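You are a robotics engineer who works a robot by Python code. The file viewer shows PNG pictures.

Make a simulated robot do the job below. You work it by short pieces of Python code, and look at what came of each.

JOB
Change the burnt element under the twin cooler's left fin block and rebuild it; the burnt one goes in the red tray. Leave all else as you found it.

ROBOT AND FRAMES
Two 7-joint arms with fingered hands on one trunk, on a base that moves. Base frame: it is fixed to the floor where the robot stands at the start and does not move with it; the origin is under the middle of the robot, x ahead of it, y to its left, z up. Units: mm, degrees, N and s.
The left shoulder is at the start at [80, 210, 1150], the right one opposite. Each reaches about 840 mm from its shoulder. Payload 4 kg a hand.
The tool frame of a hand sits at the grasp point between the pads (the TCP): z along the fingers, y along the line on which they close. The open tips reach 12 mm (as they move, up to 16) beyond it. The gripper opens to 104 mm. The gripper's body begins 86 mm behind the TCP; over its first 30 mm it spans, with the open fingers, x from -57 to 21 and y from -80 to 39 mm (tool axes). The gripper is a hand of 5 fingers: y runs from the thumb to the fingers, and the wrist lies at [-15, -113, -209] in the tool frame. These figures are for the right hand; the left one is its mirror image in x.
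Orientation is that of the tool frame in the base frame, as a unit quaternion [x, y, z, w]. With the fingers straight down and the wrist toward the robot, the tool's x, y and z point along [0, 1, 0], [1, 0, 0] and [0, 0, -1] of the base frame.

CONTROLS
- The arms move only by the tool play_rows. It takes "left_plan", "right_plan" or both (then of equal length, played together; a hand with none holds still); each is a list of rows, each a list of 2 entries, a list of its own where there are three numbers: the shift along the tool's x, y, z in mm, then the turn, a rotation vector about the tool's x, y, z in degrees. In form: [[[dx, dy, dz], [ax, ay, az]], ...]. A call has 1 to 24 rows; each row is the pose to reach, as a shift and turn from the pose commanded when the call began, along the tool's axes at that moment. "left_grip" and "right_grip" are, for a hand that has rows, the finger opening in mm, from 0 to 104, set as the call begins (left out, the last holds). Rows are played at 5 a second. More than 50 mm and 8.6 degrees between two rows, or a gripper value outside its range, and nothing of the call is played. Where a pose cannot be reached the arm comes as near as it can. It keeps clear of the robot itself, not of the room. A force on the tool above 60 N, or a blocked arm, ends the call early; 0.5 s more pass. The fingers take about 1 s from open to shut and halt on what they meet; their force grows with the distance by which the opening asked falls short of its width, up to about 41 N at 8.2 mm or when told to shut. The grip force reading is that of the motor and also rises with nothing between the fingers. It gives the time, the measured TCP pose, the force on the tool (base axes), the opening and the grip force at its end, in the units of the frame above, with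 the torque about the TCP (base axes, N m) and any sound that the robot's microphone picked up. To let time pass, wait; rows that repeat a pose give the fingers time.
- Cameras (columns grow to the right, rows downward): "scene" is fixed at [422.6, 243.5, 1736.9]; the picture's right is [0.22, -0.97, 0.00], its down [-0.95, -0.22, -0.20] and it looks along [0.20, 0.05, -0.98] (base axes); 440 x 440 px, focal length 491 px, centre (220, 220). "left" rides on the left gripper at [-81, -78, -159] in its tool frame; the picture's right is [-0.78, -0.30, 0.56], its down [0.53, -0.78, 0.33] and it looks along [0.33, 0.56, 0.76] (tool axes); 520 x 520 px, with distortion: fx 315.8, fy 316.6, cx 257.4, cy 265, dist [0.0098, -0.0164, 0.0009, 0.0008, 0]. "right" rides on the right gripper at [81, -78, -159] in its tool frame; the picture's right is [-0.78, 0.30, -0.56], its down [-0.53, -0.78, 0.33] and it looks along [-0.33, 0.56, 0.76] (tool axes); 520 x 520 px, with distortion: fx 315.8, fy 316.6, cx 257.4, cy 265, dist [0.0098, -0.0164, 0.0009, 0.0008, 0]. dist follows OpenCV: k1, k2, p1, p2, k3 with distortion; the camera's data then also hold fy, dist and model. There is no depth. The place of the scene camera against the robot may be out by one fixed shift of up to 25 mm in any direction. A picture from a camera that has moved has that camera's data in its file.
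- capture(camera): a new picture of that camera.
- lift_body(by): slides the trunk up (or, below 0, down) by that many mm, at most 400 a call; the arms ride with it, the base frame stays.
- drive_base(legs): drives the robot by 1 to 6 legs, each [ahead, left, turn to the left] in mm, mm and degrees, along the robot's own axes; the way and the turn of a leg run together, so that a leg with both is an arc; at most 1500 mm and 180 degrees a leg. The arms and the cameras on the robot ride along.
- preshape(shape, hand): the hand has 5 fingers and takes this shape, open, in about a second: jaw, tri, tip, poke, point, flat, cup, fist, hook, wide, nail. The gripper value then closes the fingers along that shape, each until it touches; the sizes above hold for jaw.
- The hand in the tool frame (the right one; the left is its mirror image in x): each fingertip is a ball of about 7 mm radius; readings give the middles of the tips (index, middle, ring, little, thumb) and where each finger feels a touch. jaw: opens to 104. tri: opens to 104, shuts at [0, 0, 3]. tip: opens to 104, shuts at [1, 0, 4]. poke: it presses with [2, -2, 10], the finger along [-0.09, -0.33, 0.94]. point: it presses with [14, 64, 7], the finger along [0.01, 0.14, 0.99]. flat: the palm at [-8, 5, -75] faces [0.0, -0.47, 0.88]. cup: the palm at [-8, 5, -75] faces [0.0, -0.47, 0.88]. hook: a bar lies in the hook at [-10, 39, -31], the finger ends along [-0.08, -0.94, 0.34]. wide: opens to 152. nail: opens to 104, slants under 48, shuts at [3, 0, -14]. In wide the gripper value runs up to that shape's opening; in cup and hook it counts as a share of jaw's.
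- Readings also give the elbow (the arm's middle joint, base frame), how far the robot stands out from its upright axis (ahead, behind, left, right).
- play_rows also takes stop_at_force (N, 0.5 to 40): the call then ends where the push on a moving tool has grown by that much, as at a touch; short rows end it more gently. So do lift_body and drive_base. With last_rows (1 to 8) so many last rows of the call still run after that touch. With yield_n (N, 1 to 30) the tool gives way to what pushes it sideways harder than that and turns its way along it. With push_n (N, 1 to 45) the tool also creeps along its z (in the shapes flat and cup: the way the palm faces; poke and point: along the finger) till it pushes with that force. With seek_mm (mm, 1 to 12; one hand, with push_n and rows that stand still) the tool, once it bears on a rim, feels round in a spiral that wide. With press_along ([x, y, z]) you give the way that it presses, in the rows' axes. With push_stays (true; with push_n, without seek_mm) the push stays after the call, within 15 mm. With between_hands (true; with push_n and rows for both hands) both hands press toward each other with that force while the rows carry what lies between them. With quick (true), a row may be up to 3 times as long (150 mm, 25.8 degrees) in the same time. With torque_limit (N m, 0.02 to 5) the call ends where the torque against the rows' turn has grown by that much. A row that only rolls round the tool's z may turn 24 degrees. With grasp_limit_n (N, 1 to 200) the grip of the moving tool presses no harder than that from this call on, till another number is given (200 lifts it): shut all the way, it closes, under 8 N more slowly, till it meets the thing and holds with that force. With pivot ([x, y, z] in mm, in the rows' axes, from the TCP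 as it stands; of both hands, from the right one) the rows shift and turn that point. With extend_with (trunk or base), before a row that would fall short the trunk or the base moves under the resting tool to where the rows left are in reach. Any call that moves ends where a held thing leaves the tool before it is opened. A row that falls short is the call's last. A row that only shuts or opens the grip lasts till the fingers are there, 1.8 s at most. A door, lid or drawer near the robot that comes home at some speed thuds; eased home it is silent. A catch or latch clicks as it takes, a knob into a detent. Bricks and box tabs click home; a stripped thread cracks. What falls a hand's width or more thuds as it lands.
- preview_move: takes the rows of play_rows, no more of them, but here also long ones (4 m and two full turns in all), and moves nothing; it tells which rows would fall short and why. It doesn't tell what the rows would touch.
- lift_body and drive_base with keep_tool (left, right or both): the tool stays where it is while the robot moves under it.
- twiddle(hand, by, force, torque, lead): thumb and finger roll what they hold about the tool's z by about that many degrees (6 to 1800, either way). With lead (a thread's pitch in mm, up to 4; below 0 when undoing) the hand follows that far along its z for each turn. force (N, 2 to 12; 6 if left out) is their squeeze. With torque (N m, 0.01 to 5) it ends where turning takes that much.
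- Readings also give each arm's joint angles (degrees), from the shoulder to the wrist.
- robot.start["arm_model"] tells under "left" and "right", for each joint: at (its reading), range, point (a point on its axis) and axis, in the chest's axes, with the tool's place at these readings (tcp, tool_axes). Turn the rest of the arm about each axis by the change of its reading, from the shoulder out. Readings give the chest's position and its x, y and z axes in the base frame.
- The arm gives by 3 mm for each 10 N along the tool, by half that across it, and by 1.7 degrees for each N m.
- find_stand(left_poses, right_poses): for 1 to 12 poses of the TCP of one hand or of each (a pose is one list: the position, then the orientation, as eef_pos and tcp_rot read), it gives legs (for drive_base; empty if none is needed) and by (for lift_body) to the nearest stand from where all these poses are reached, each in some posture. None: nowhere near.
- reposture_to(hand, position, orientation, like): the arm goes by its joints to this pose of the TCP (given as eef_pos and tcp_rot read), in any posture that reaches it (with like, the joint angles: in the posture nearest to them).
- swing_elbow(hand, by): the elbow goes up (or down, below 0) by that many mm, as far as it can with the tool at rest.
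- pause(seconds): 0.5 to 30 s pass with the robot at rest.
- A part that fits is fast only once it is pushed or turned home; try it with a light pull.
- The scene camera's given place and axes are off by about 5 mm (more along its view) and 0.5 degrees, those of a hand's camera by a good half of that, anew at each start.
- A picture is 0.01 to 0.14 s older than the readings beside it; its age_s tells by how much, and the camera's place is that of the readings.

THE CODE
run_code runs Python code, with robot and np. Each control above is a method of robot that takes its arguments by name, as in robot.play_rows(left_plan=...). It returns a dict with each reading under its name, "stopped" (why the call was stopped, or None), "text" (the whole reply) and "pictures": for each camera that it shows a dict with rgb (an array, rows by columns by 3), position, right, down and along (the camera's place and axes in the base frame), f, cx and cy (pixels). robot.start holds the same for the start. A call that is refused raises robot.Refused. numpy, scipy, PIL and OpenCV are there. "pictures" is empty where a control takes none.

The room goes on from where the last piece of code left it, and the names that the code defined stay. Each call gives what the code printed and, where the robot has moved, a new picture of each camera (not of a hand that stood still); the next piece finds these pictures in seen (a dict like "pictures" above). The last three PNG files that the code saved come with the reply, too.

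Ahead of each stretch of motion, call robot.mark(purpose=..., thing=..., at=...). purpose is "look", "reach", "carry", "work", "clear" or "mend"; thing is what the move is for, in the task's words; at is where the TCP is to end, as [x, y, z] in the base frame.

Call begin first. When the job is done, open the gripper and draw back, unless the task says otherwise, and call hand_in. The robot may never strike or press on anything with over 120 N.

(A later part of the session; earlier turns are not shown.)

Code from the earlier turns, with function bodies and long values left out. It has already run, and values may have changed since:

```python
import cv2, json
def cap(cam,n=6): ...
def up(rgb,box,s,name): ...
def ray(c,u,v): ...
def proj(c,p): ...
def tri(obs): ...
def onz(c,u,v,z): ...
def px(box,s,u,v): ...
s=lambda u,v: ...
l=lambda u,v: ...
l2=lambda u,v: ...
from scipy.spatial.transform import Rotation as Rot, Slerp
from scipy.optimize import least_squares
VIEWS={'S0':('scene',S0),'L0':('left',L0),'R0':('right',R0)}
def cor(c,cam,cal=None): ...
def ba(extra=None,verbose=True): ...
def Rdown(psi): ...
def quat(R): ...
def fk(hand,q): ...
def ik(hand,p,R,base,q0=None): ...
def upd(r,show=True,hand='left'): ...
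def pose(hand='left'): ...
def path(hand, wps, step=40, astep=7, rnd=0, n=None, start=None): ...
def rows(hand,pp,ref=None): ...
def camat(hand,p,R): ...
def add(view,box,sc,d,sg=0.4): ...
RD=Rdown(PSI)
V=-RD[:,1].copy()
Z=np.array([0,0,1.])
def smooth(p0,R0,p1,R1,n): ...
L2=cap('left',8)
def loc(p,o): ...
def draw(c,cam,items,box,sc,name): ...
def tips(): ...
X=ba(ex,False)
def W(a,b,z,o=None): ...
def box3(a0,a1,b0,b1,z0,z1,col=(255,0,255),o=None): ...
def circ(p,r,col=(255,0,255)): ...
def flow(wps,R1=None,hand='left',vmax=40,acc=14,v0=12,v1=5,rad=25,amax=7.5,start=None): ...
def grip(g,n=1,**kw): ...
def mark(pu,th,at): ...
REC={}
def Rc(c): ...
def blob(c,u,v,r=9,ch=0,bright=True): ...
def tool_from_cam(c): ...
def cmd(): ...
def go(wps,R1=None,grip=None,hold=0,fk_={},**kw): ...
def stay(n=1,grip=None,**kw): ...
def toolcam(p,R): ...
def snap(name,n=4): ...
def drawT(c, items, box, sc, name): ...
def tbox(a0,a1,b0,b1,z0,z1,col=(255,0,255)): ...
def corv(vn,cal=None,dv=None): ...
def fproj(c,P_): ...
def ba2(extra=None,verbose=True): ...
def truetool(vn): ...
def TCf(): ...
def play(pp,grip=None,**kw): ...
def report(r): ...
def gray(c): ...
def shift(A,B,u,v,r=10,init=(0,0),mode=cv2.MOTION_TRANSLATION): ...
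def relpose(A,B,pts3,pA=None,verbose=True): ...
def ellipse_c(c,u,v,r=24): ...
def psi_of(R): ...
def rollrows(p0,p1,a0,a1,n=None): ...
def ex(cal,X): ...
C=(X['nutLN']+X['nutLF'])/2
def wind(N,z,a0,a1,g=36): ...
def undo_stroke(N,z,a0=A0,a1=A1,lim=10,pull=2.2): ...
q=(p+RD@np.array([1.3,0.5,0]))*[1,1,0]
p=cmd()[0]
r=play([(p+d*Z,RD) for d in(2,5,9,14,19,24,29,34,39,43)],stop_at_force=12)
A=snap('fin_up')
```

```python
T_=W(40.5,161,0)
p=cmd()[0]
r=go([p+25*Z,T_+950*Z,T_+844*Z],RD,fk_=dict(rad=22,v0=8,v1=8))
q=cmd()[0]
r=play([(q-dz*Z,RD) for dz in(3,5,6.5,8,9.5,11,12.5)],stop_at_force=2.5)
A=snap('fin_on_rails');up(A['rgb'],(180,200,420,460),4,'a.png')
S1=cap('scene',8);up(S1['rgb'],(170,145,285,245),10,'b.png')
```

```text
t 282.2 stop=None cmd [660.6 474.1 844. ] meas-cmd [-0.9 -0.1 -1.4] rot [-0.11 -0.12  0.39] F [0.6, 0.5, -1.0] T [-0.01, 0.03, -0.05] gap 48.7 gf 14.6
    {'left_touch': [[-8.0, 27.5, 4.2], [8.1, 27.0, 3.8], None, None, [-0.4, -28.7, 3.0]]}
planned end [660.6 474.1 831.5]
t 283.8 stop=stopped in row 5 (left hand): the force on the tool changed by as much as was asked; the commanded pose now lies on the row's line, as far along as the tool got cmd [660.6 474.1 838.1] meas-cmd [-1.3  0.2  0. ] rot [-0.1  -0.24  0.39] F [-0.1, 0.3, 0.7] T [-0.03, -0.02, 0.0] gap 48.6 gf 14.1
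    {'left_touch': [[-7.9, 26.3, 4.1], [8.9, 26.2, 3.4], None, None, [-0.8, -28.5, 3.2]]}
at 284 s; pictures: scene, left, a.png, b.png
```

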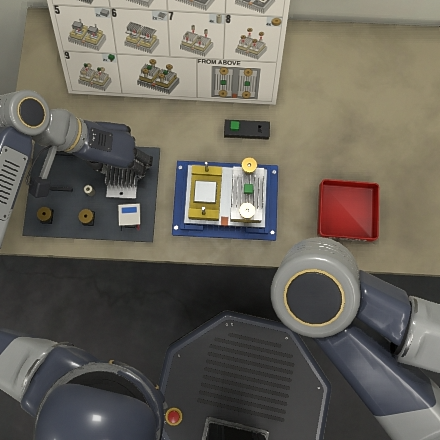

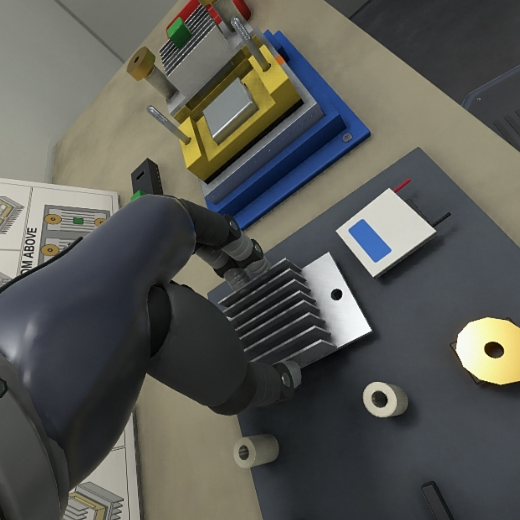

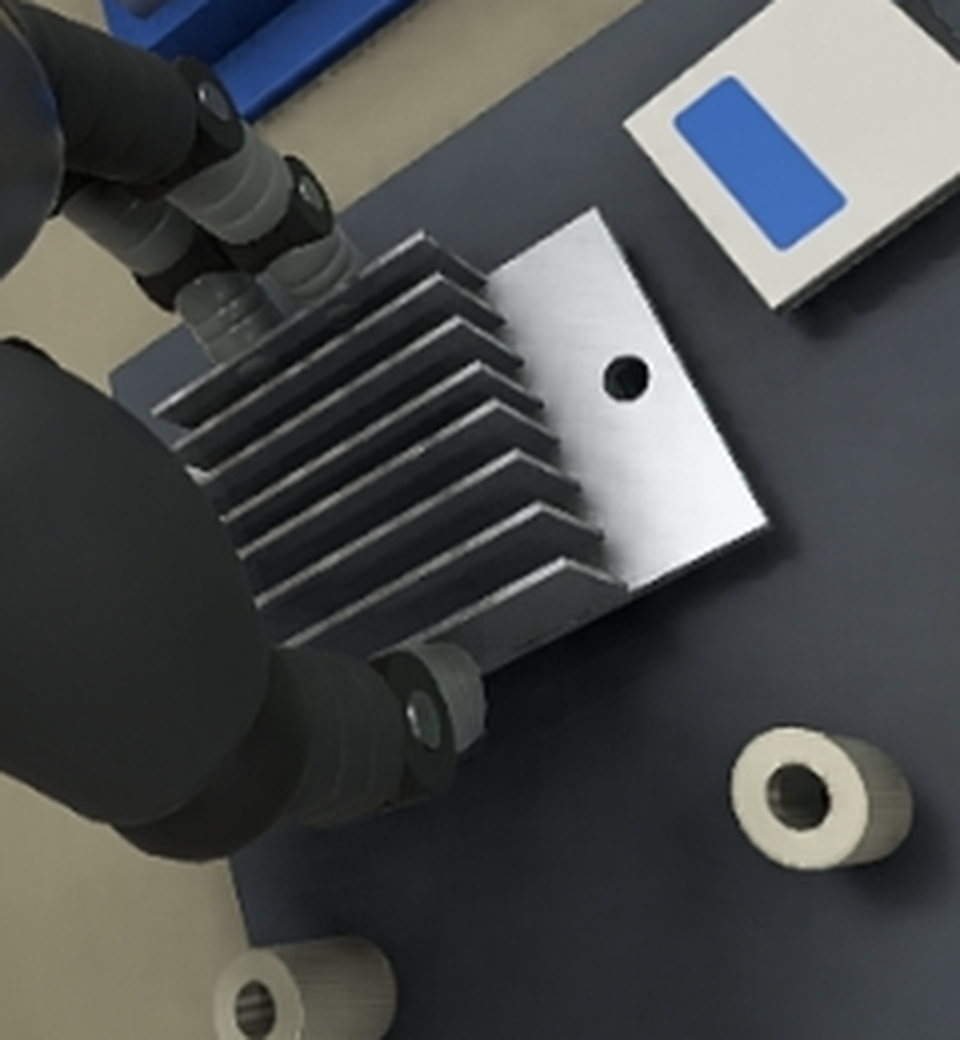

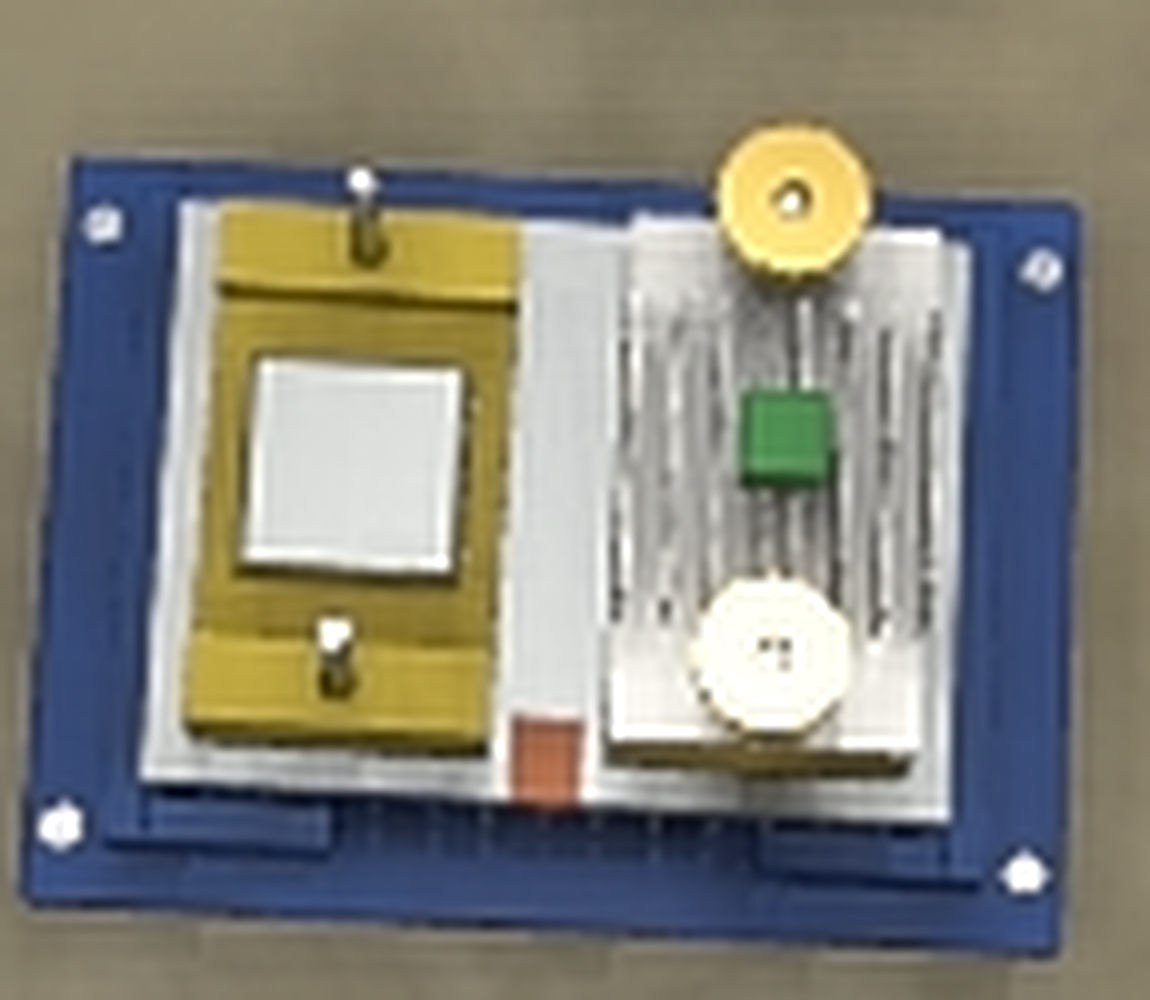

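```python
REC['fin_park']=cmd()
A=cap('left',10);A['cmd']=cmd();VIEWS['L13']=('left',A);VIEWS['S1']=('scene',S1)
up(A['rgb'],(135,5,325,205),6,'a.png')
up(A['rgb'],(300,110,470,290),6,'b.png')
```

```text
at 284 s; pictures: a.png, b.png
```

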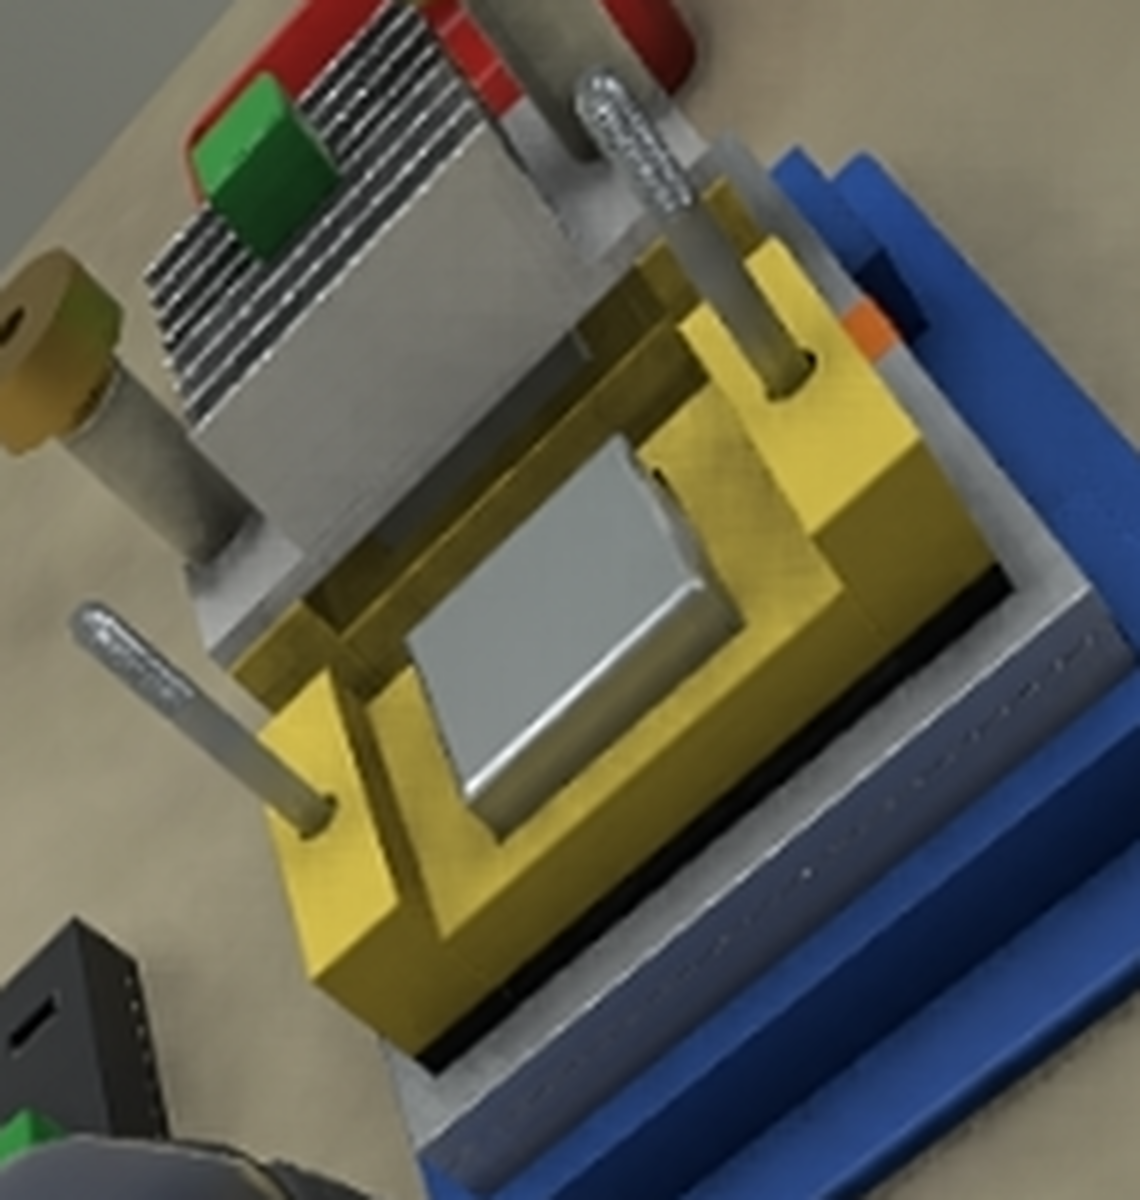

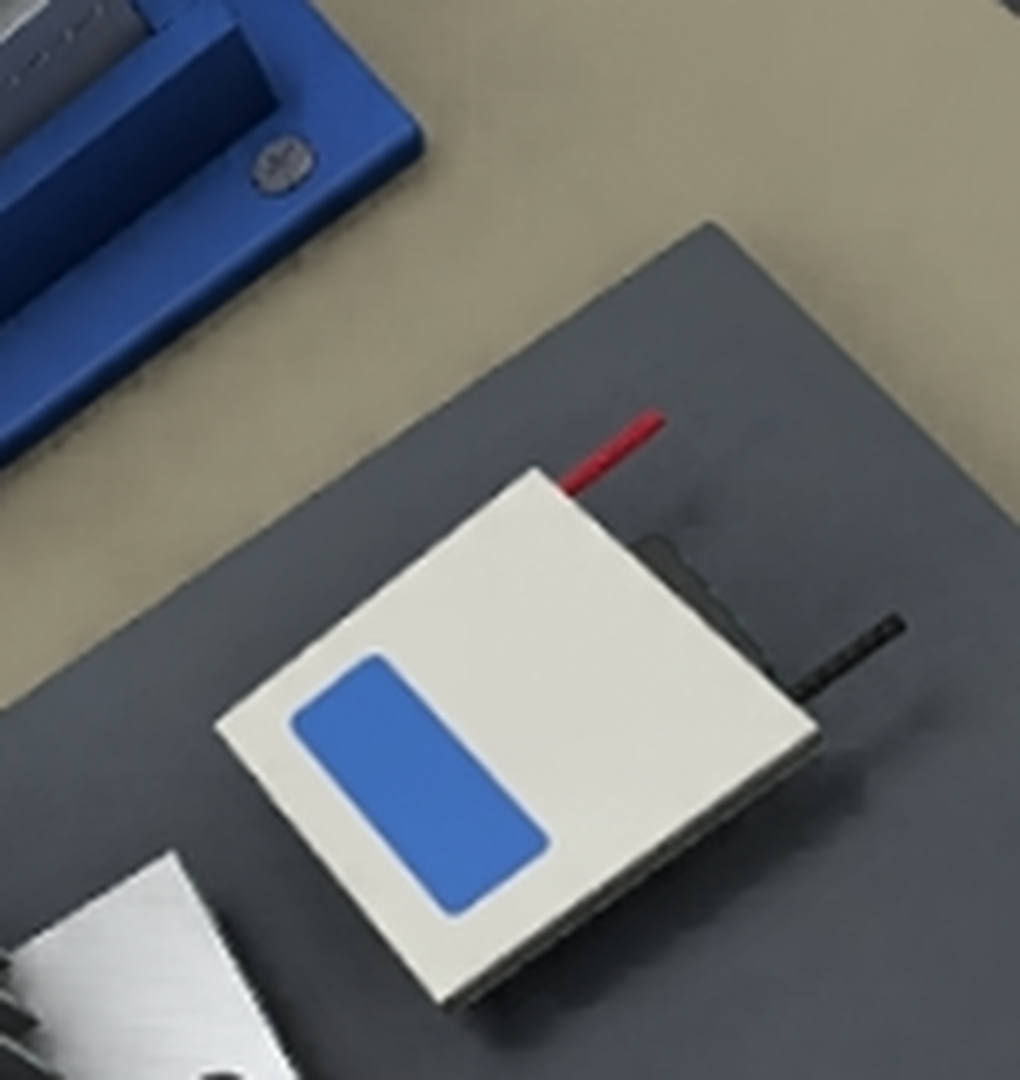

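```python
add('L13',(135,5),6,dict(studN=(592,88),studF=(85,617),hsNL=(1087,585),hsFL=(415,1148),foNL=(921,435),foFL=(313,979),foNR=(775,236),fiNL=(812,537),fiFL=(398,903),fiNR=(679,327),fiFR=(329,670),spNL=(700,585),spFL=(464,797),spFR=(406,638),spNR=(619,434),greenR=(240,130)),0.45)
add('L13',(300,110),6,dict(elNR=(535,466),elNL=(820,727),elFL=(441,1001),elFR=(214,725),screwNL=(284,165),matNR=(711,221)),0.3)
add('S1',(170,145),10,dict(studN=(333,633),studF=(361,181),foFL=(223,203),fiFL=(219,281),fiFR=(518,297),fiNL=(194,632),fiNR=(495,647),foNL=(188,717),foNR=(489,735),spFL=(259,358),spFR=(465,368),spNR=(452,572),spNL=(243,563)),0.4)
ba2(ex,False)
for k in X:
    if k[:2] in('fo','fi','sp','st','el','hs'): print(k,X[k].round(1),loc(X[k],C))
c=corv('L13')
def onv(c,u,v,vv):
    o,d=ray(c,u,v);t=(vv-(o-C)@V)/(d@V);return loc(o+d*t,C)
for nm,(u,v),vv in[('low NL',(841,588),28.3),('low FL',(443,938),28.3),('foam bot NL',(1001,563),28.3),('gask bot NL',(1014,588),28.3),('foam bot FL',(415,1056),28.3),('gask bot FL',(436,1077),28.3),('spacer base N',(744,625),20),('spacer base F',(502,843),20)]:
    print(nm,onv(c,*px((135,5),6,u,v),vv))
for u,v in[(660,415),(900,621),(565,490),(797,696)]: print('lead',loc(onz(c,*px((300,110),6,u,v),817.5),C))
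```

```text
{'scene': array([10.88, -0.11,  6.22, -0.29,  0.15,  0.51]), 'left': array([-1.2 ,  2.63,  3.72, -0.44,  0.14, -0.01]), 'right': array([ 1.67, -1.75, -0.93,  0.1 ,  0.19, -0.4 ])} rms 0.73
  big L2 plNR [0.86 0.15]
  big L2 finLn [-0.4   0.82]
  big L5 greenR [0.04 0.74]
  big L6 hsFL [-0.7  -0.09]
  big L7 pedL [-0.38  1.17]
  big L8 screwFL [ 1.   -0.15]
  big L8 hsFL [-0.94 -0.67]
  big L8 finLn [-1.43  0.37]
  big L10 screwNL [-0.84  0.39]
  big L11 finLn [ 1.19 -0.07]
  big L11 plNR [-0.95 -0.62]
  big L13 hsNL [0.91 0.1 ]
elFL [595.  468.  819.2] [-25.2 165.5 819.2]
elFR [606.3 429.6 819.2] [-20.2 125.8 819.2]
elNL [556.6 456.9 819.2] [-64.9 160.7 819.2]
elNR [567.8 418.5 819.2] [-60.  121.  819.2]
finLn [614.5 331.3 885.7] [-27.9  27.4 885.7]
finRn [622.9 277.5 886. ] [-28.3 -27.  886. ]
hsFL [695.4 354.2 835.4] [ 55.6  37.  835.4]
hsNL [585.5 335.9 835.5] [-55.9  36.6 835.5]
studF [686.9 315.7 899.5] [4.100e+01 4.000e-01 8.995e+02]
studN [606.4 301.5 898.9] [-4.080e+01 -7.000e-01  8.989e+02]
fiFL [675.2 340.9 859.6] [ 33.5  27.1 859.6]
fiFR [683.3 286.1 859.6] [ 32.7 -28.2 859.6]
fiNL [609.5 330.4 859.2] [-33.   27.4 859.2]
fiNR [618.1 276.2 860.1] [-33.2 -27.5 860.1]
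foFL [690.2 343.6 859.9] [ 48.8  27.4 859.9]
foNL [593.9 327.9 859.6] [-48.9  27.4 859.6]
foNR [602.3 273.8 860. ] [-49.2 -27.3 860. ]
spFL [662.9 330.5 859.3] [ 19.7  18.9 859.3]
spFR [668.6 292.9 859.8] [ 19.3 -19.2 859.8]
spNL [624.4 324.6 859.2] [-19.2  19.3 859.2]
spNR [630.2 286.9 859.8] [-19.6 -18.9 859.8]
low NL [-32.4  28.3 852.2]
low FL [ 32.7  28.3 852.3]
foam bot NL [-48.9  28.3 840.2]
gask bot NL [-48.7  28.3 836.3]
foam bot FL [ 48.2  28.3 841.3]
gask bot FL [ 48.8  28.3 836.4]
spacer base N [-20.4  20.  851.7]
spacer base F [ 20.4  20.  851.5]
lead [-71.9 122.9 817.5]
lead [-75.5 155.  817.5]
lead [-61.  124.2 817.5]
lead [-65.2 156.3 817.5]
at 284 s; pictures: none, as the robot has not moved
```

```python
TC=TCf()
def onx(c,u,v,x):
    o,d=ray(c,u,v);return (o+d*(x-o[0])/d[0]).round(1)
print('tip 28', 'DIP',onx(TC,*px((190,230),5,310,172),-8.5),'PIP',onx(TC,*px((190,230),5,185,45),-9.5),'thumb IP',onx(TC,*px((190,230),5,447,648),-9.5))
print('tip 36', 'DIP',onx(TC,*px((170,170),4,311,352),-8.5),'PIP',onx(TC,*px((170,170),4,228,262),-9.5),'thumb IP',onx(TC,*px((170,170),4,447,783),-9.5))
print('tri 49', 'DIP',onx(TC,*px((180,200),4,307,190),-17.5),'PIP',onx(TC,*px((180,200),4,210,97),-18.5),'thumb IP',onx(TC,*px((180,200),4,425,716),-9.5))
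print('tri 62', 'DIP',onx(TC,*px((180,200),4,296,166),-17.5),'PIP',onx(TC,*px((180,200),4,203,86),-18.5),'thumb IP',onx(TC,*px((180,200),4,436,741),-9.5))
print('tri 100', 'DIP',onx(TC,*px((200,200),4,188,115),-16.5),'PIP',onx(TC,*px((200,200),4,112,80),-17.5),'thumb IP',onx(TC,*px((200,200),4,384,815),-9.5))
up(L2['rgb'],(130,180,320,420),5,'a.png')
S2=cap('scene',8);up(S2['rgb'],(70,110,180,210),10,'b.png')
```

```text
tip 28 DIP [-8.5 32.5 -7.1] PIP [ -9.5  41.2 -29.7] thumb IP [ -9.5 -31.9 -17.5]
tip 36 DIP [-8.5 36.5 -9.7] PIP [ -9.5  44.8 -28.4] thumb IP [ -9.5 -35.  -17.3]
tri 49 DIP [-17.5  37.7 -11.5] PIP [-18.5  43.  -34.7] thumb IP [ -9.5 -41.5 -17.5]
tri 62 DIP [-17.5  42.4 -12.1] PIP [-18.5  44.7 -35.7] thumb IP [ -9.5 -44.4 -16.9]
tri 100 DIP [-16.5  53.8 -12.8] PIP [-17.5  46.3 -36.3] thumb IP [ -9.5 -52.8 -16.5]
at 284 s; pictures: a.png, b.png
```

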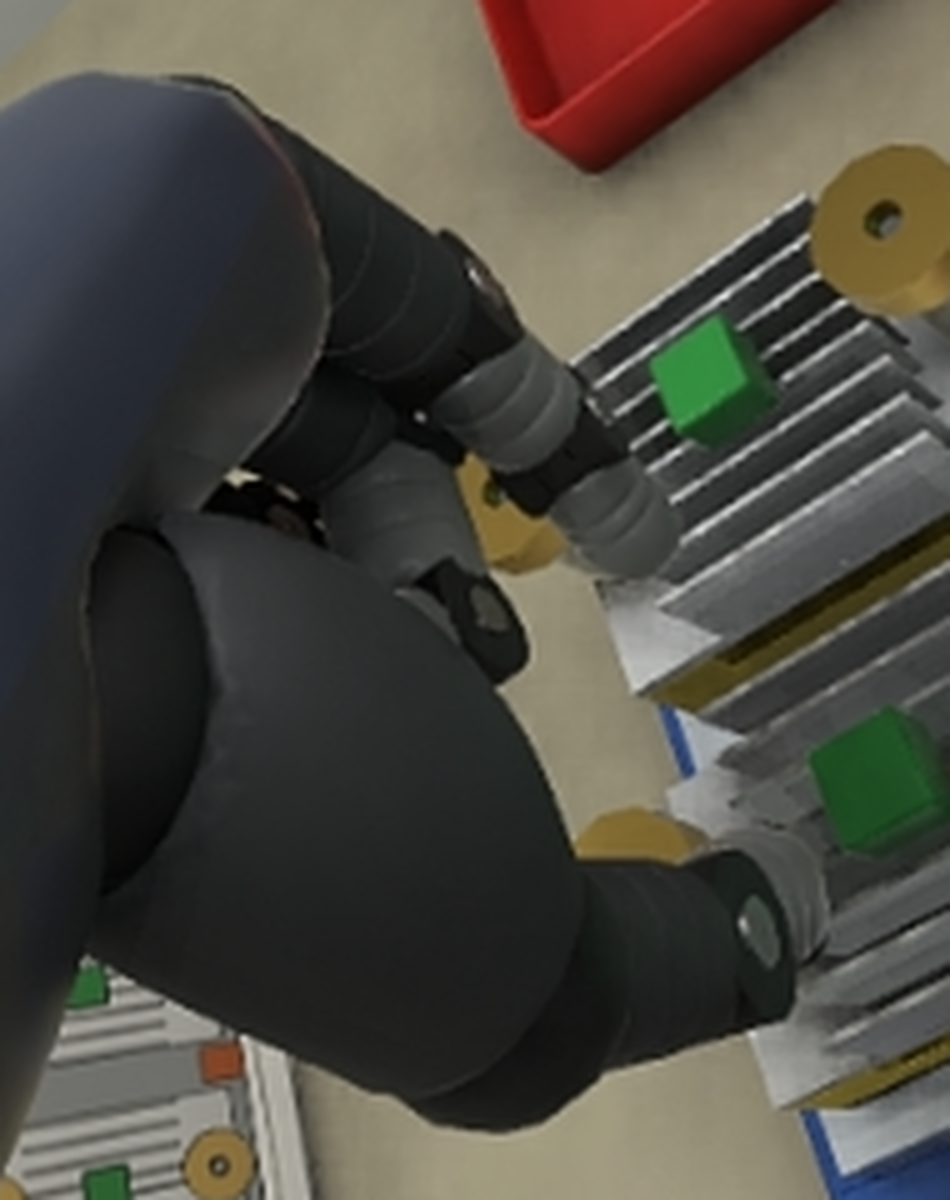

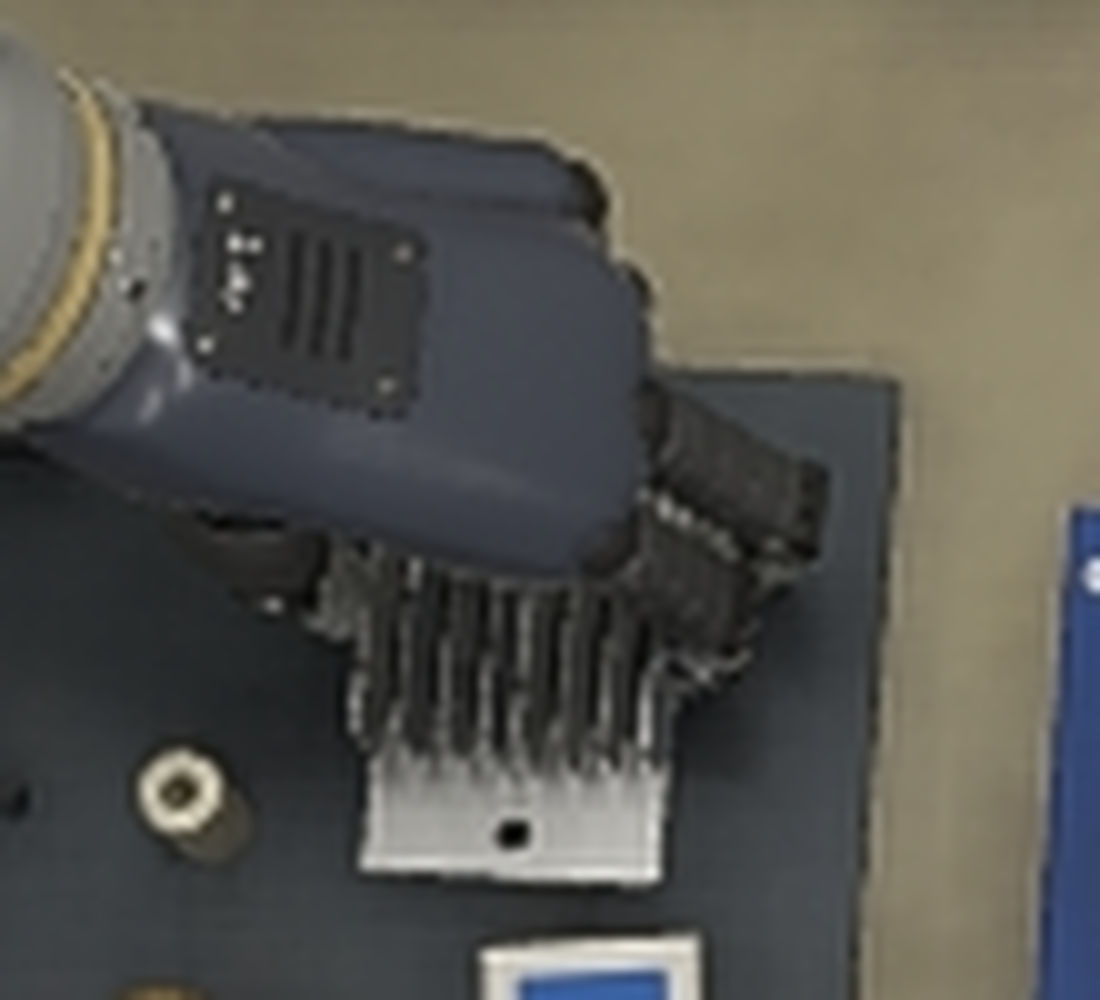

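```python
mark('clear','left fin block',cmd()[0]+30*Z)
stay(1,grip=66)
OFF=np.array([1.2,-0.6,0.3])   # cmd = true + OFF near the cooler
mark('reach','spacer block',W(0,5.5,862))
p=cmd()[0];T_=W(0,5.5,0)+OFF
r=go([p+100*Z,T_+940*Z,T_+920*Z],RD,fk_=dict(rad=45,v0=6,v1=8))
r=upd(robot.preshape(shape='tip',hand='left'),False);report(r);print(r['left_fingertips'])
A=snap('sp_hover',8);up(A['rgb'],(200,200,440,460),4,'a.png')
```

```text
t 285.3 stop=None cmd [660.6 474.1 838.1] meas-cmd [-1.2  0.1 -0.2] rot [-0.1  -0.24  0.39] F [-0.02, 0.0, 0.06] T [0.01, 0.0, -0.03] gap 66.1 gf 0.1
t 287.8 stop=None cmd [646.8 313.6 920.3] meas-cmd [ 0.1  0.1 -1.1] rot [-0.11 -0.12  0.39] F [0.0, 0.0, 0.0] T [0.01, -0.01, 0.01] gap 66.5 gf 0.0
t 288.7 stop=None cmd [646.8 313.6 920.3] meas-cmd [ 0.1  0.1 -1.3] rot [-0.1  -0.24  0.39] F [0.3, 0.5, 0.2] T [-0.01, -0.01, 0.02] gap 98.0 gf 0.0
[[0.3, 59.7, 1.7], [10.0, -2.5, -40.6], [24.9, -7.1, -55.5], [35.5, -8.4, -62.5], [0.6, -59.0, 2.2]]
at 289 s; pictures: scene, left, a.png
```

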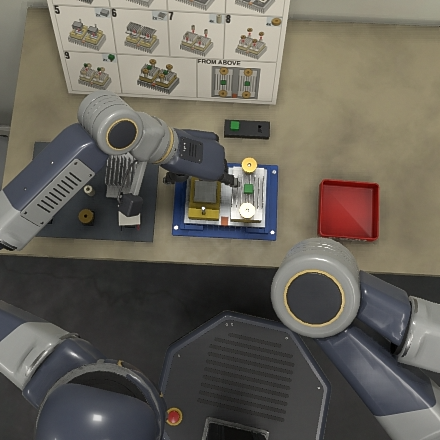

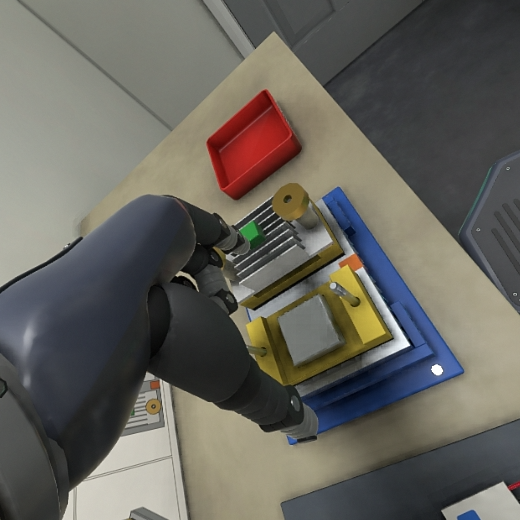

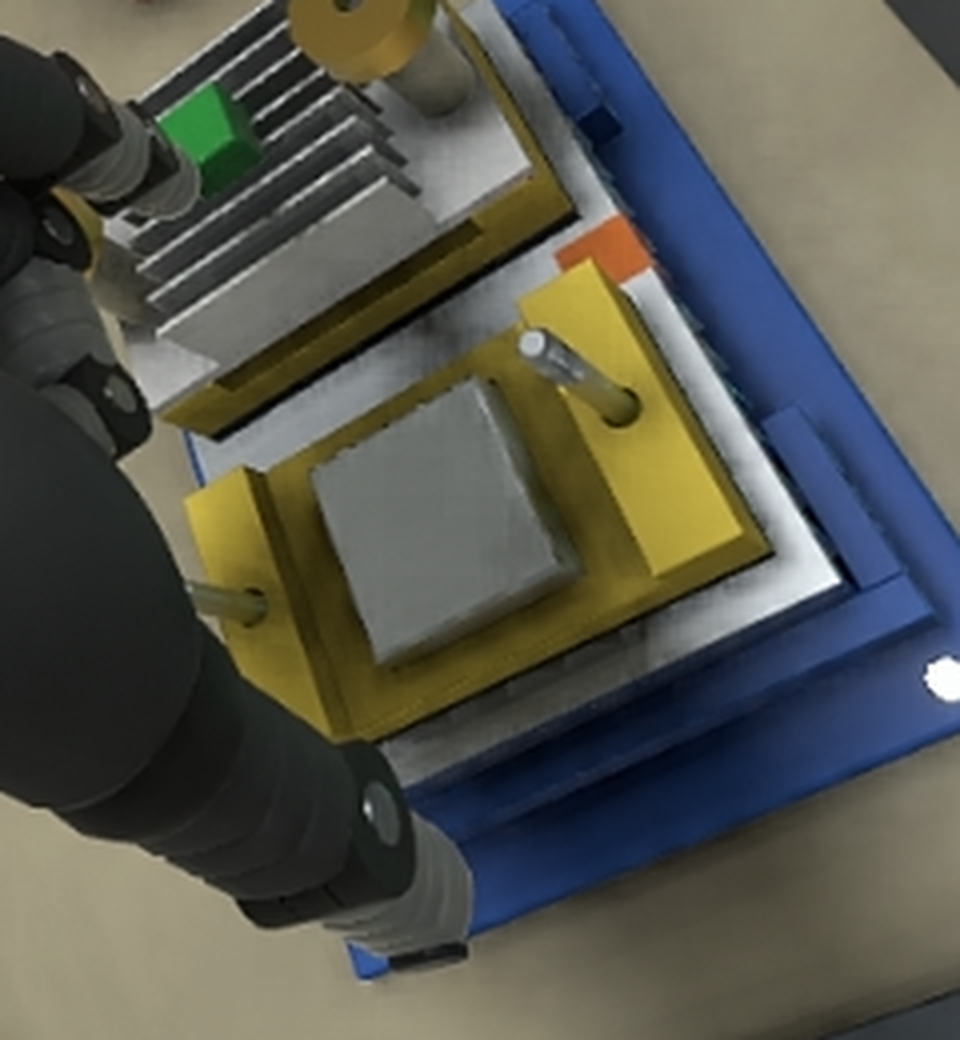

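```python
VIEWS['L14']=('left',A)
add('L14',(200,200),4,dict(studN=(533,343),foNL=(743,535),foNR=(589,258),fiNL=(654,576),fiNR=(518,302),fiFR=(246,466),spNR=(475,378),spNL=(560,562),spFL=(375,661),spFR=(309,471),hsNL=(841,581)),0.35)
add('L14',(0,0),1,dict(screwNL=blob(A,*proj(cor(A,'left'),X['screwNL']))),0.3)
ba2(ex,False)
p,R=truetool('L14');print((p-cmd()[0]).round(1),np.degrees(Rot.from_matrix(R@RD.T).as_rotvec()).round(2))
for k in('spNL','spNR','spFL','spFR','studN','studF','fiNL'): print(k,loc(X[k],C),(R.T@(X[k]-p)).round(1))
c=corv('L14');print('right fin',[loc(onz(c,*px((200,200),4,u,v),885.8),C) for u,v in[(386,178),(158,334)]])
sp=R.T@(np.mean([X[k] for k in('spNL','spNR','spFL','spFR')],0)-p);print(sp)
q=(cmd()[0]+RD@np.array([sp[0],sp[1]-5.5,0]))*[1,1,0];ztop=cmd()[0][2]-sp[2];print(q,ztop)
```

```text
{'scene': array([10.16, -0.3 ,  6.09, -0.31,  0.19,  0.52]), 'left': array([-1.22,  2.59,  3.78, -0.44,  0.14, -0.  ]), 'right': array([ 1.59, -1.81, -0.95,  0.1 ,  0.2 , -0.4 ])} rms 0.74
  big L2 plNR [0.87 0.15]
  big L2 finLn [-0.4   0.82]
  big L2 screwNL [ 0.16 -0.62]
  big L5 greenR [0.04 0.75]
  big L6 hsFL [-0.72 -0.09]
  big L7 greenR [-0.81  0.12]
  big L7 pedL [-0.38  1.15]
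  big L8 screwFL [ 0.99 -0.16]
  big L8 hsFL [-0.95 -0.68]
  big L8 finLn [-1.46  0.37]
  big L10 screwNL [-0.88  0.4 ]
  big L11 finLn [ 1.19 -0.07]
  big L11 plNR [-0.95 -0.62]
  big L13 hsNL [0.92 0.09]
[-0.3  0.1  0.2] [ 0.05 -0.14  0.42]
spNL [-19.2  19.1 859.2] [-20.1 -14.3  61.3]
spNR [-19.7 -18.6 859.9] [-20.8  23.4  60.6]
spFL [ 19.8  19.8 860. ] [ 19.  -14.7  60.6]
spFR [ 19.4 -19.5 859.7] [18.2 24.5 60.9]
studN [-4.080e+01 -6.000e-01  8.989e+02] [-41.7   5.2  21.5]
studF [4.090e+01 5.000e-01 8.995e+02] [40.1  4.7 21.1]
fiNL [-32.9  28.2 859.7] [-33.7 -23.5  60.7]
right fin [array([-27.7, -50.3, 885.8]), array([ 28.4, -49.7, 885.8])]
[-0.92098196  4.7129463  60.8264962 ]
[645.77077194 314.18125363   0.        ] 859.4735037994685
at 289 s; pictures: none, as the robot has not moved
```

```python
q=q-1.0*V
r=play([(q+z*Z,RD) for z in(916,908,899,893)],grip=53)
print(r['left_fingertips'])
r=play([(q+z*Z,RD) for z in(888,883,878,873,869,866,864,862.5,861,859.5)],stop_at_force=2.5)
print(r['left_fingertips'])
A=snap('sp_open');up(A['rgb'],(180,200,420,440),4,'a.png')
```

```text
t 290.0 stop=None cmd [645.9 313.2 893. ] meas-cmd [-1.4  0.1 -1.2] rot [-0.11 -0.12  0.39] F [-0.1, -0.2, -0.1] T [0.04, 0.02, 0.04] gap 50.2 gf 0.0
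[[0.9, 29.5, 4.1], [9.2, -4.6, -46.9], [25.0, -6.1, -56.4], [35.4, -7.7, -61.8], [0.0, -34.2, 3.2]]
planned end [645.9 313.2 859.5]
t 292.5 stop=stopped in row 10 (left hand): the force on the tool changed by as much as was asked; the commanded pose now lies on the row's line, as far along as the tool got cmd [645.9 313.2 862.2] meas-cmd [-0.1  1.5  0. ] rot [-0.21 -0.25  0.39] F [-0.3, -0.3, 1.1] T [-0.04, -0.06, -0.02] gap 53.2 gf 0.0
    {'left_touch': [[-0.3, 32.3, 9.6], None, None, None, None]}
[[0.7, 32.9, 4.4], [9.2, -4.6, -46.9], [25.2, -6.4, -55.2], [35.4, -7.7, -61.8], [0.0, -34.2, 3.2]]
at 293 s; pictures: scene, left, a.png
```

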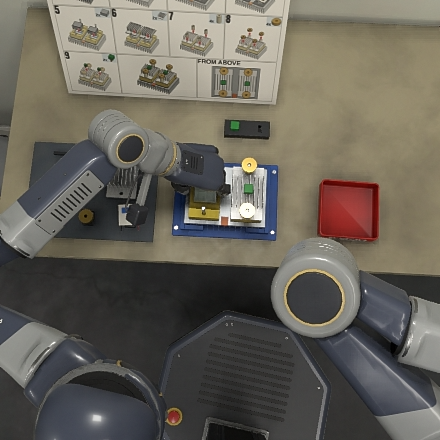

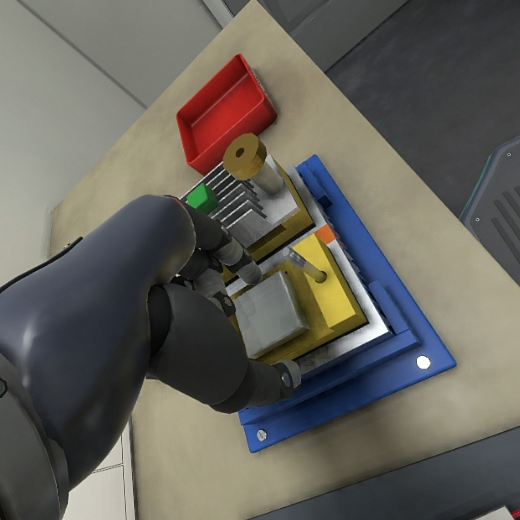

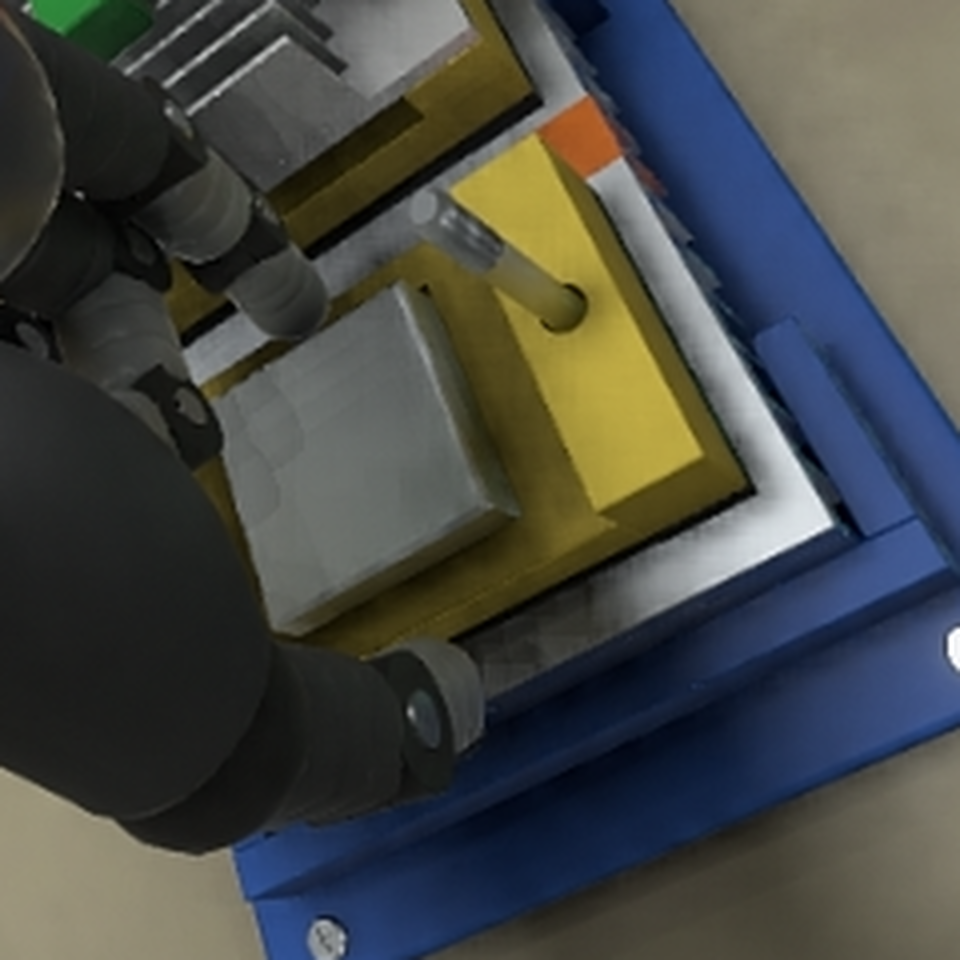

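```python
B=REC['sp_hover'];pA=truetool('L14')
SP3=[X[k] for k in('screwNL','screwFL','nutRN','hsNL','foNL','foNR','fiNL','fiNR','orange','spNL','spNR','studN')]
def relpose(A,B,pts3,pA=None,verbose=True,r=9):
    pA=pA or A['cmd'];cA=cor(toolcam(*pA),'left');good=[]
    pB0=(B['cmd'][0]+pA[0]-A['cmd'][0],pA[1]@A['cmd'][1].T@B['cmd'][1]);cB=cor(toolcam(*pB0),'left')
    ga,gb=gray(A),gray(B)
    for P_ in pts3:
        a=fproj(cA,P_);b=fproj(cB,P_)
        if min(a.min(),b.min())<r+5 or max(a.max(),b.max())>514-r: continue
        # warp A into B's view through the horizontal plane at the point
        Q=np.array([P_+[dx,dy,0] for dx,dy in[(-6,-6),(6,-6),(6,6),(-6,6)]])
        H_=cv2.getPerspectiveTransform(fproj(cA,Q).astype(np.float32),fproj(cB,Q).astype(np.float32))
        wa=cv2.warpPerspective(ga,H_,(520,520),flags=cv2.INTER_CUBIC);u,v=int(round(b[0])),int(round(b[1]))
        t=wa[v-r:v+r+1,u-r:u+r+1];s_=gb[v-r-4:v+r+5,u-r-4:u+r+5]
        m=cv2.matchTemplate(s_,t,cv2.TM_CCOEFF_NORMED);iy,ix=np.unravel_index(m.argmax(),m.shape)
        M=np.array([[1,0,u-r+ix-4],[0,1,v-r+iy-4]],np.float32)
        try: cc,M=cv2.findTransformECC(t,gb,M,cv2.MOTION_TRANSLATION,(3,100,1e-5),None,3)
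        except cv2.error: continue
        if cc>0.88: good.append((P_,b+M[:,2]-[u-r,v-r]))
    Pw=np.array([g[0] for g in good]);uv=np.array([g[1] for g in good])
    def f(x): return np.r_[(fproj(cor(toolcam(pB0[0]+x[:3],Rot.from_rotvec(np.radians(x[3:])).as_matrix()@pB0[1]),'left'),Pw)-uv).ravel()/.25,x/[1.5,1.5,1.5,.3,.3,.3]]
    so=least_squares(f,np.zeros(6),loss='soft_l1');x=so.x
    p,R=pB0[0]+x[:3],Rot.from_rotvec(np.radians(x[3:])).as_matrix()@pB0[1]
    if verbose: print('n',len(good),'rms %.2f'%(np.sqrt((so.fun[:-6]**2).mean())*.25),'true',p.round(1),loc(p,C),'true-cmd',(p-B['cmd'][0]).round(2),Rot.from_matrix(R@B['cmd'][1].T).as_rotvec(degrees=True).round(2))
    return p,R
pt=relpose(B,A,SP3,pA)
p=cmd()[0]-1.4*Z
r=play([(p,RD)]*8,grip=0,grasp_limit_n=7)
print(r['left_fingertips'])
REC['sp_src']=cmd();A=snap('sp_grip');pt=relpose(B,A,SP3,pA);up(A['rgb'],(180,200,420,440),4,'a.png')
```

```text
n 7 rms 0.40 true [645.9 314.3 863.6] [3.000e-01 5.600e+00 8.636e+02] true-cmd [-0.08  1.08  1.43] [-0.42  0.05  0.21]
t 294.6 stop=None cmd [645.9 313.2 860.8] meas-cmd [-0.2  1.2  1.7] rot [-0.32 -0.26  0.51] F [0.1, -0.19, 4.29] T [-0.16, -0.02, -0.02] gap 37.8 gf 6.7
    {'left_touch': [[3.3, 29.9, 10.3], None, None, None, [3.3, -23.1, 9.1]]}
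[[0.4, 30.2, 4.4], [9.5, -4.2, -53.6], [25.0, -7.1, -60.9], [36.1, -6.9, -67.3], [0.7, -22.8, 3.0]]
n 6 rms 0.65 true [646.  313.3 863.4] [2.000e-01 4.600e+00 8.634e+02] true-cmd [0.07 0.06 2.57] [-0.11  0.47 -0.05]
at 295 s; pictures: scene, left, a.png
```

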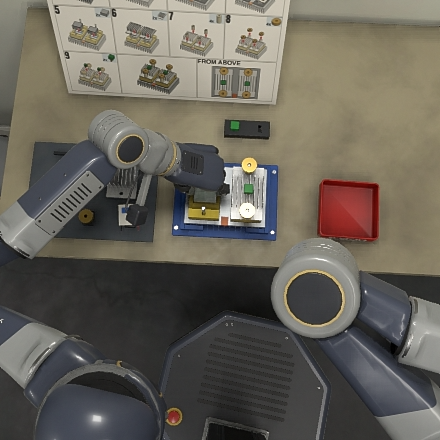

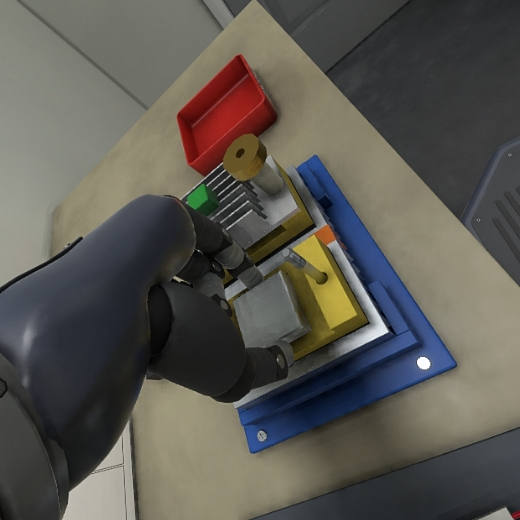

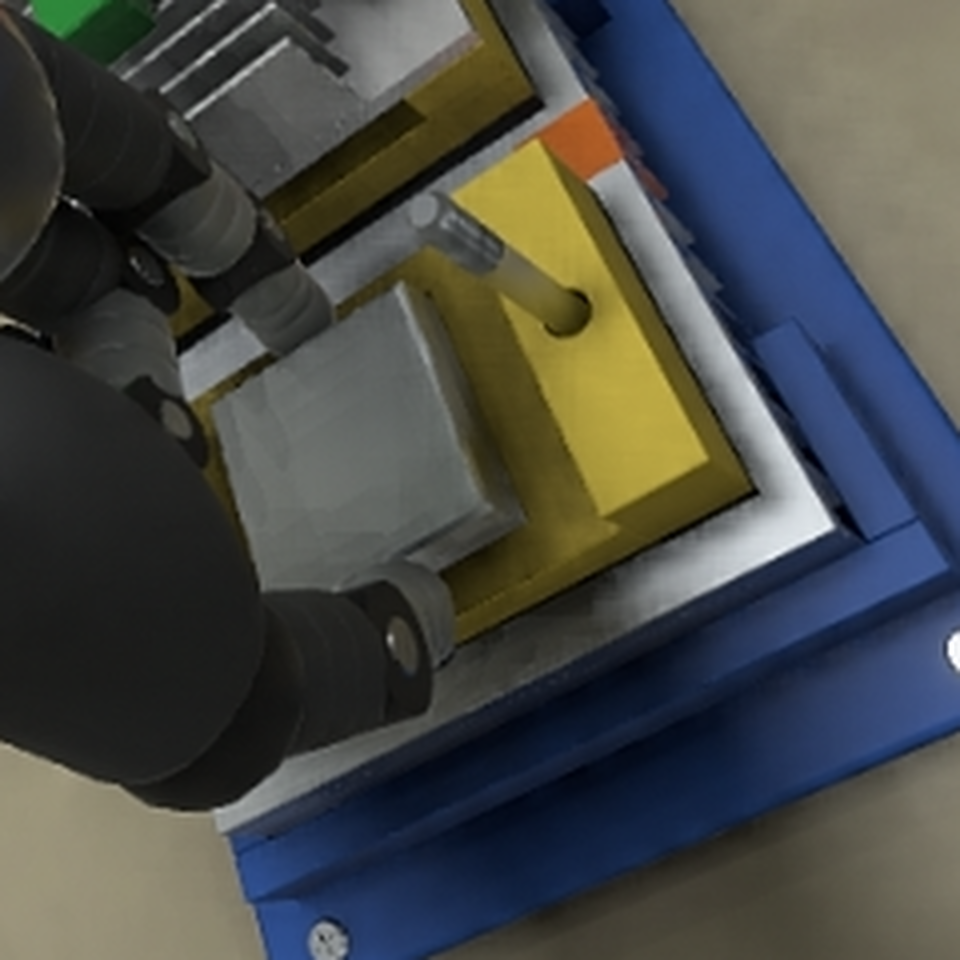

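```python
mark('carry','spacer block to its resting place',W(115,45,824))
p=cmd()[0]
r=play([(p+d*Z,RD) for d in(1.5,3.5,6,9,11.5,11.5,11.5)],grasp_limit_n=9)
print(r['left_fingertips'])
A=snap('sp_up1');up(A['rgb'],(180,200,420,440),4,'a.png')
```

```text
t 296.2 stop=None cmd [645.9 313.2 872.3] meas-cmd [0.5 1.4 1.4] rot [0.   0.   0.39] F [0.44, -0.04, -1.01] T [-0.02, -0.03, 0.05] gap 36.8 gf 9.1
    {'left_touch': [[3.3, 31.2, 9.4], None, None, None, [3.0, -22.4, 10.1]]}
[[-1.1, 30.4, 4.4], [8.9, -1.1, -58.9], [25.4, -4.6, -66.6], [36.2, -6.7, -70.4], [-1.3, -22.2, 3.2]]
at 296 s; pictures: scene, left, a.png
```

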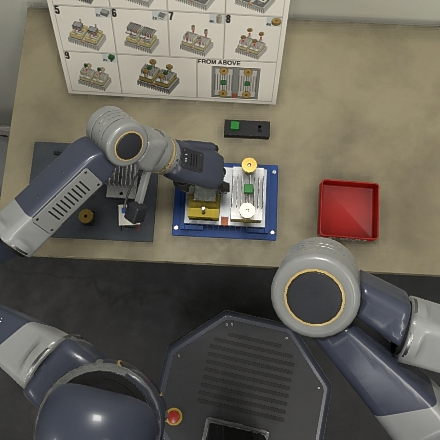

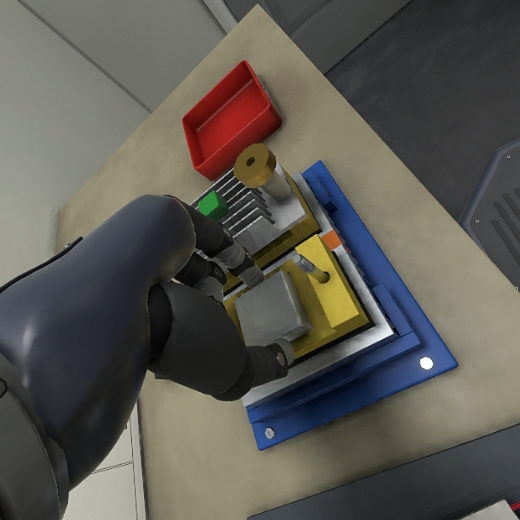

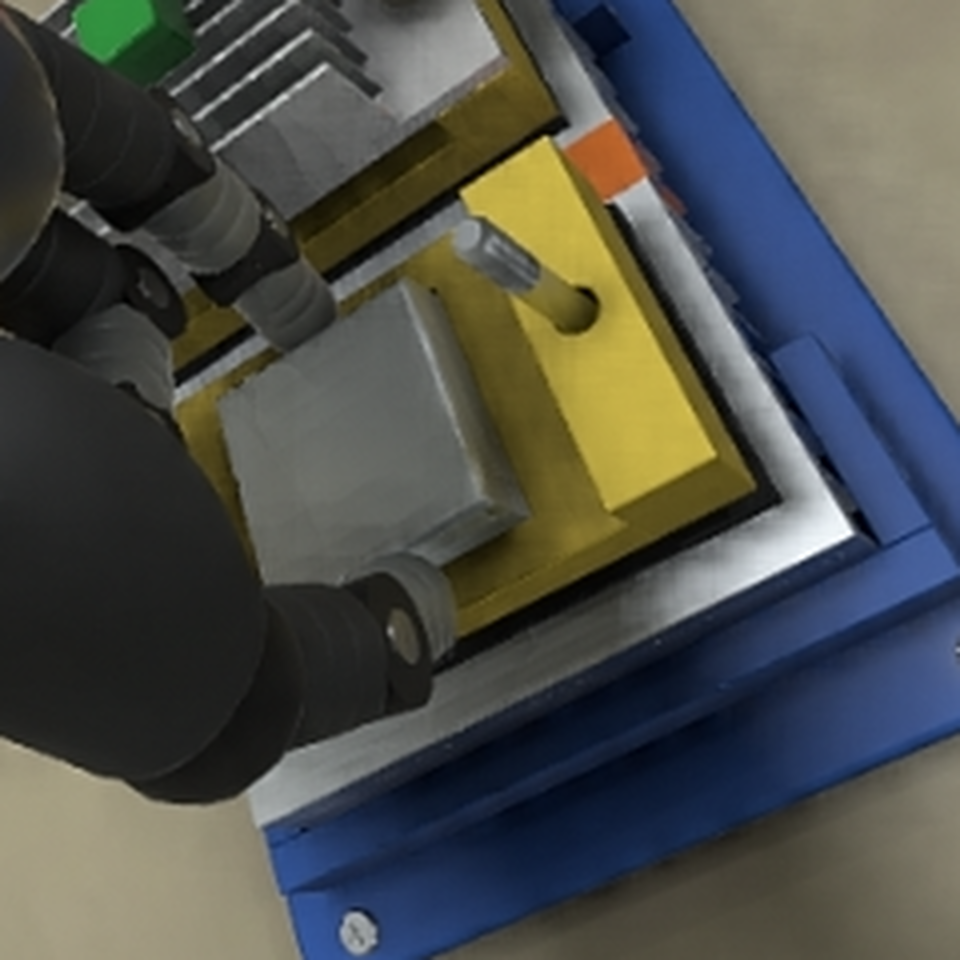

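```python
r=upd(robot.pause(seconds=3),False);report(r);print(r['left_fingertips'])
B=snap('sp_up2');A=REC['sp_up1']
for nm,(u,v) in dict(foamNL=(717,455),foamNR=(546,136),spNL=(482,500),spNR=(405,278),spFR=(218,398)).items():
    print(nm,shift(A,B,*px((180,200),4,u,v),r=7))
up(B['rgb'],(180,200,420,440),4,'a.png')
```

```text
t 299.2 stop=None cmd [645.9 313.2 872.3] meas-cmd [0.5 1.4 1.4] rot [ 0.01 -0.11  0.39] F [0.64, -0.51, -1.07] T [0.01, 0.02, 0.03] gap 37.2 gf 9.1
    {'left_touch': [[2.8, 31.0, 10.1], None, None, None, [3.4, -21.4, 10.2]]}
[[-1.1, 30.4, 4.4], [8.9, -1.1, -58.9], [25.4, -4.6, -66.6], [36.2, -6.7, -70.4], [-1.3, -22.2, 3.2]]
foamNL (array([0.00753784, 0.16043091]), 0.9978916288800618)
foamNR (array([0.08084106, 0.01763916]), 0.9980391078033927)
spNL (array([0.09036255, 0.0329895 ]), 0.9968567617079442)
spNR (array([0.1633606 , 0.07791138]), 0.9878360165434583)
spFR (array([0.1374054 , 0.12393188]), 0.9877208091530151)
at 299 s; pictures: scene, a.png
```

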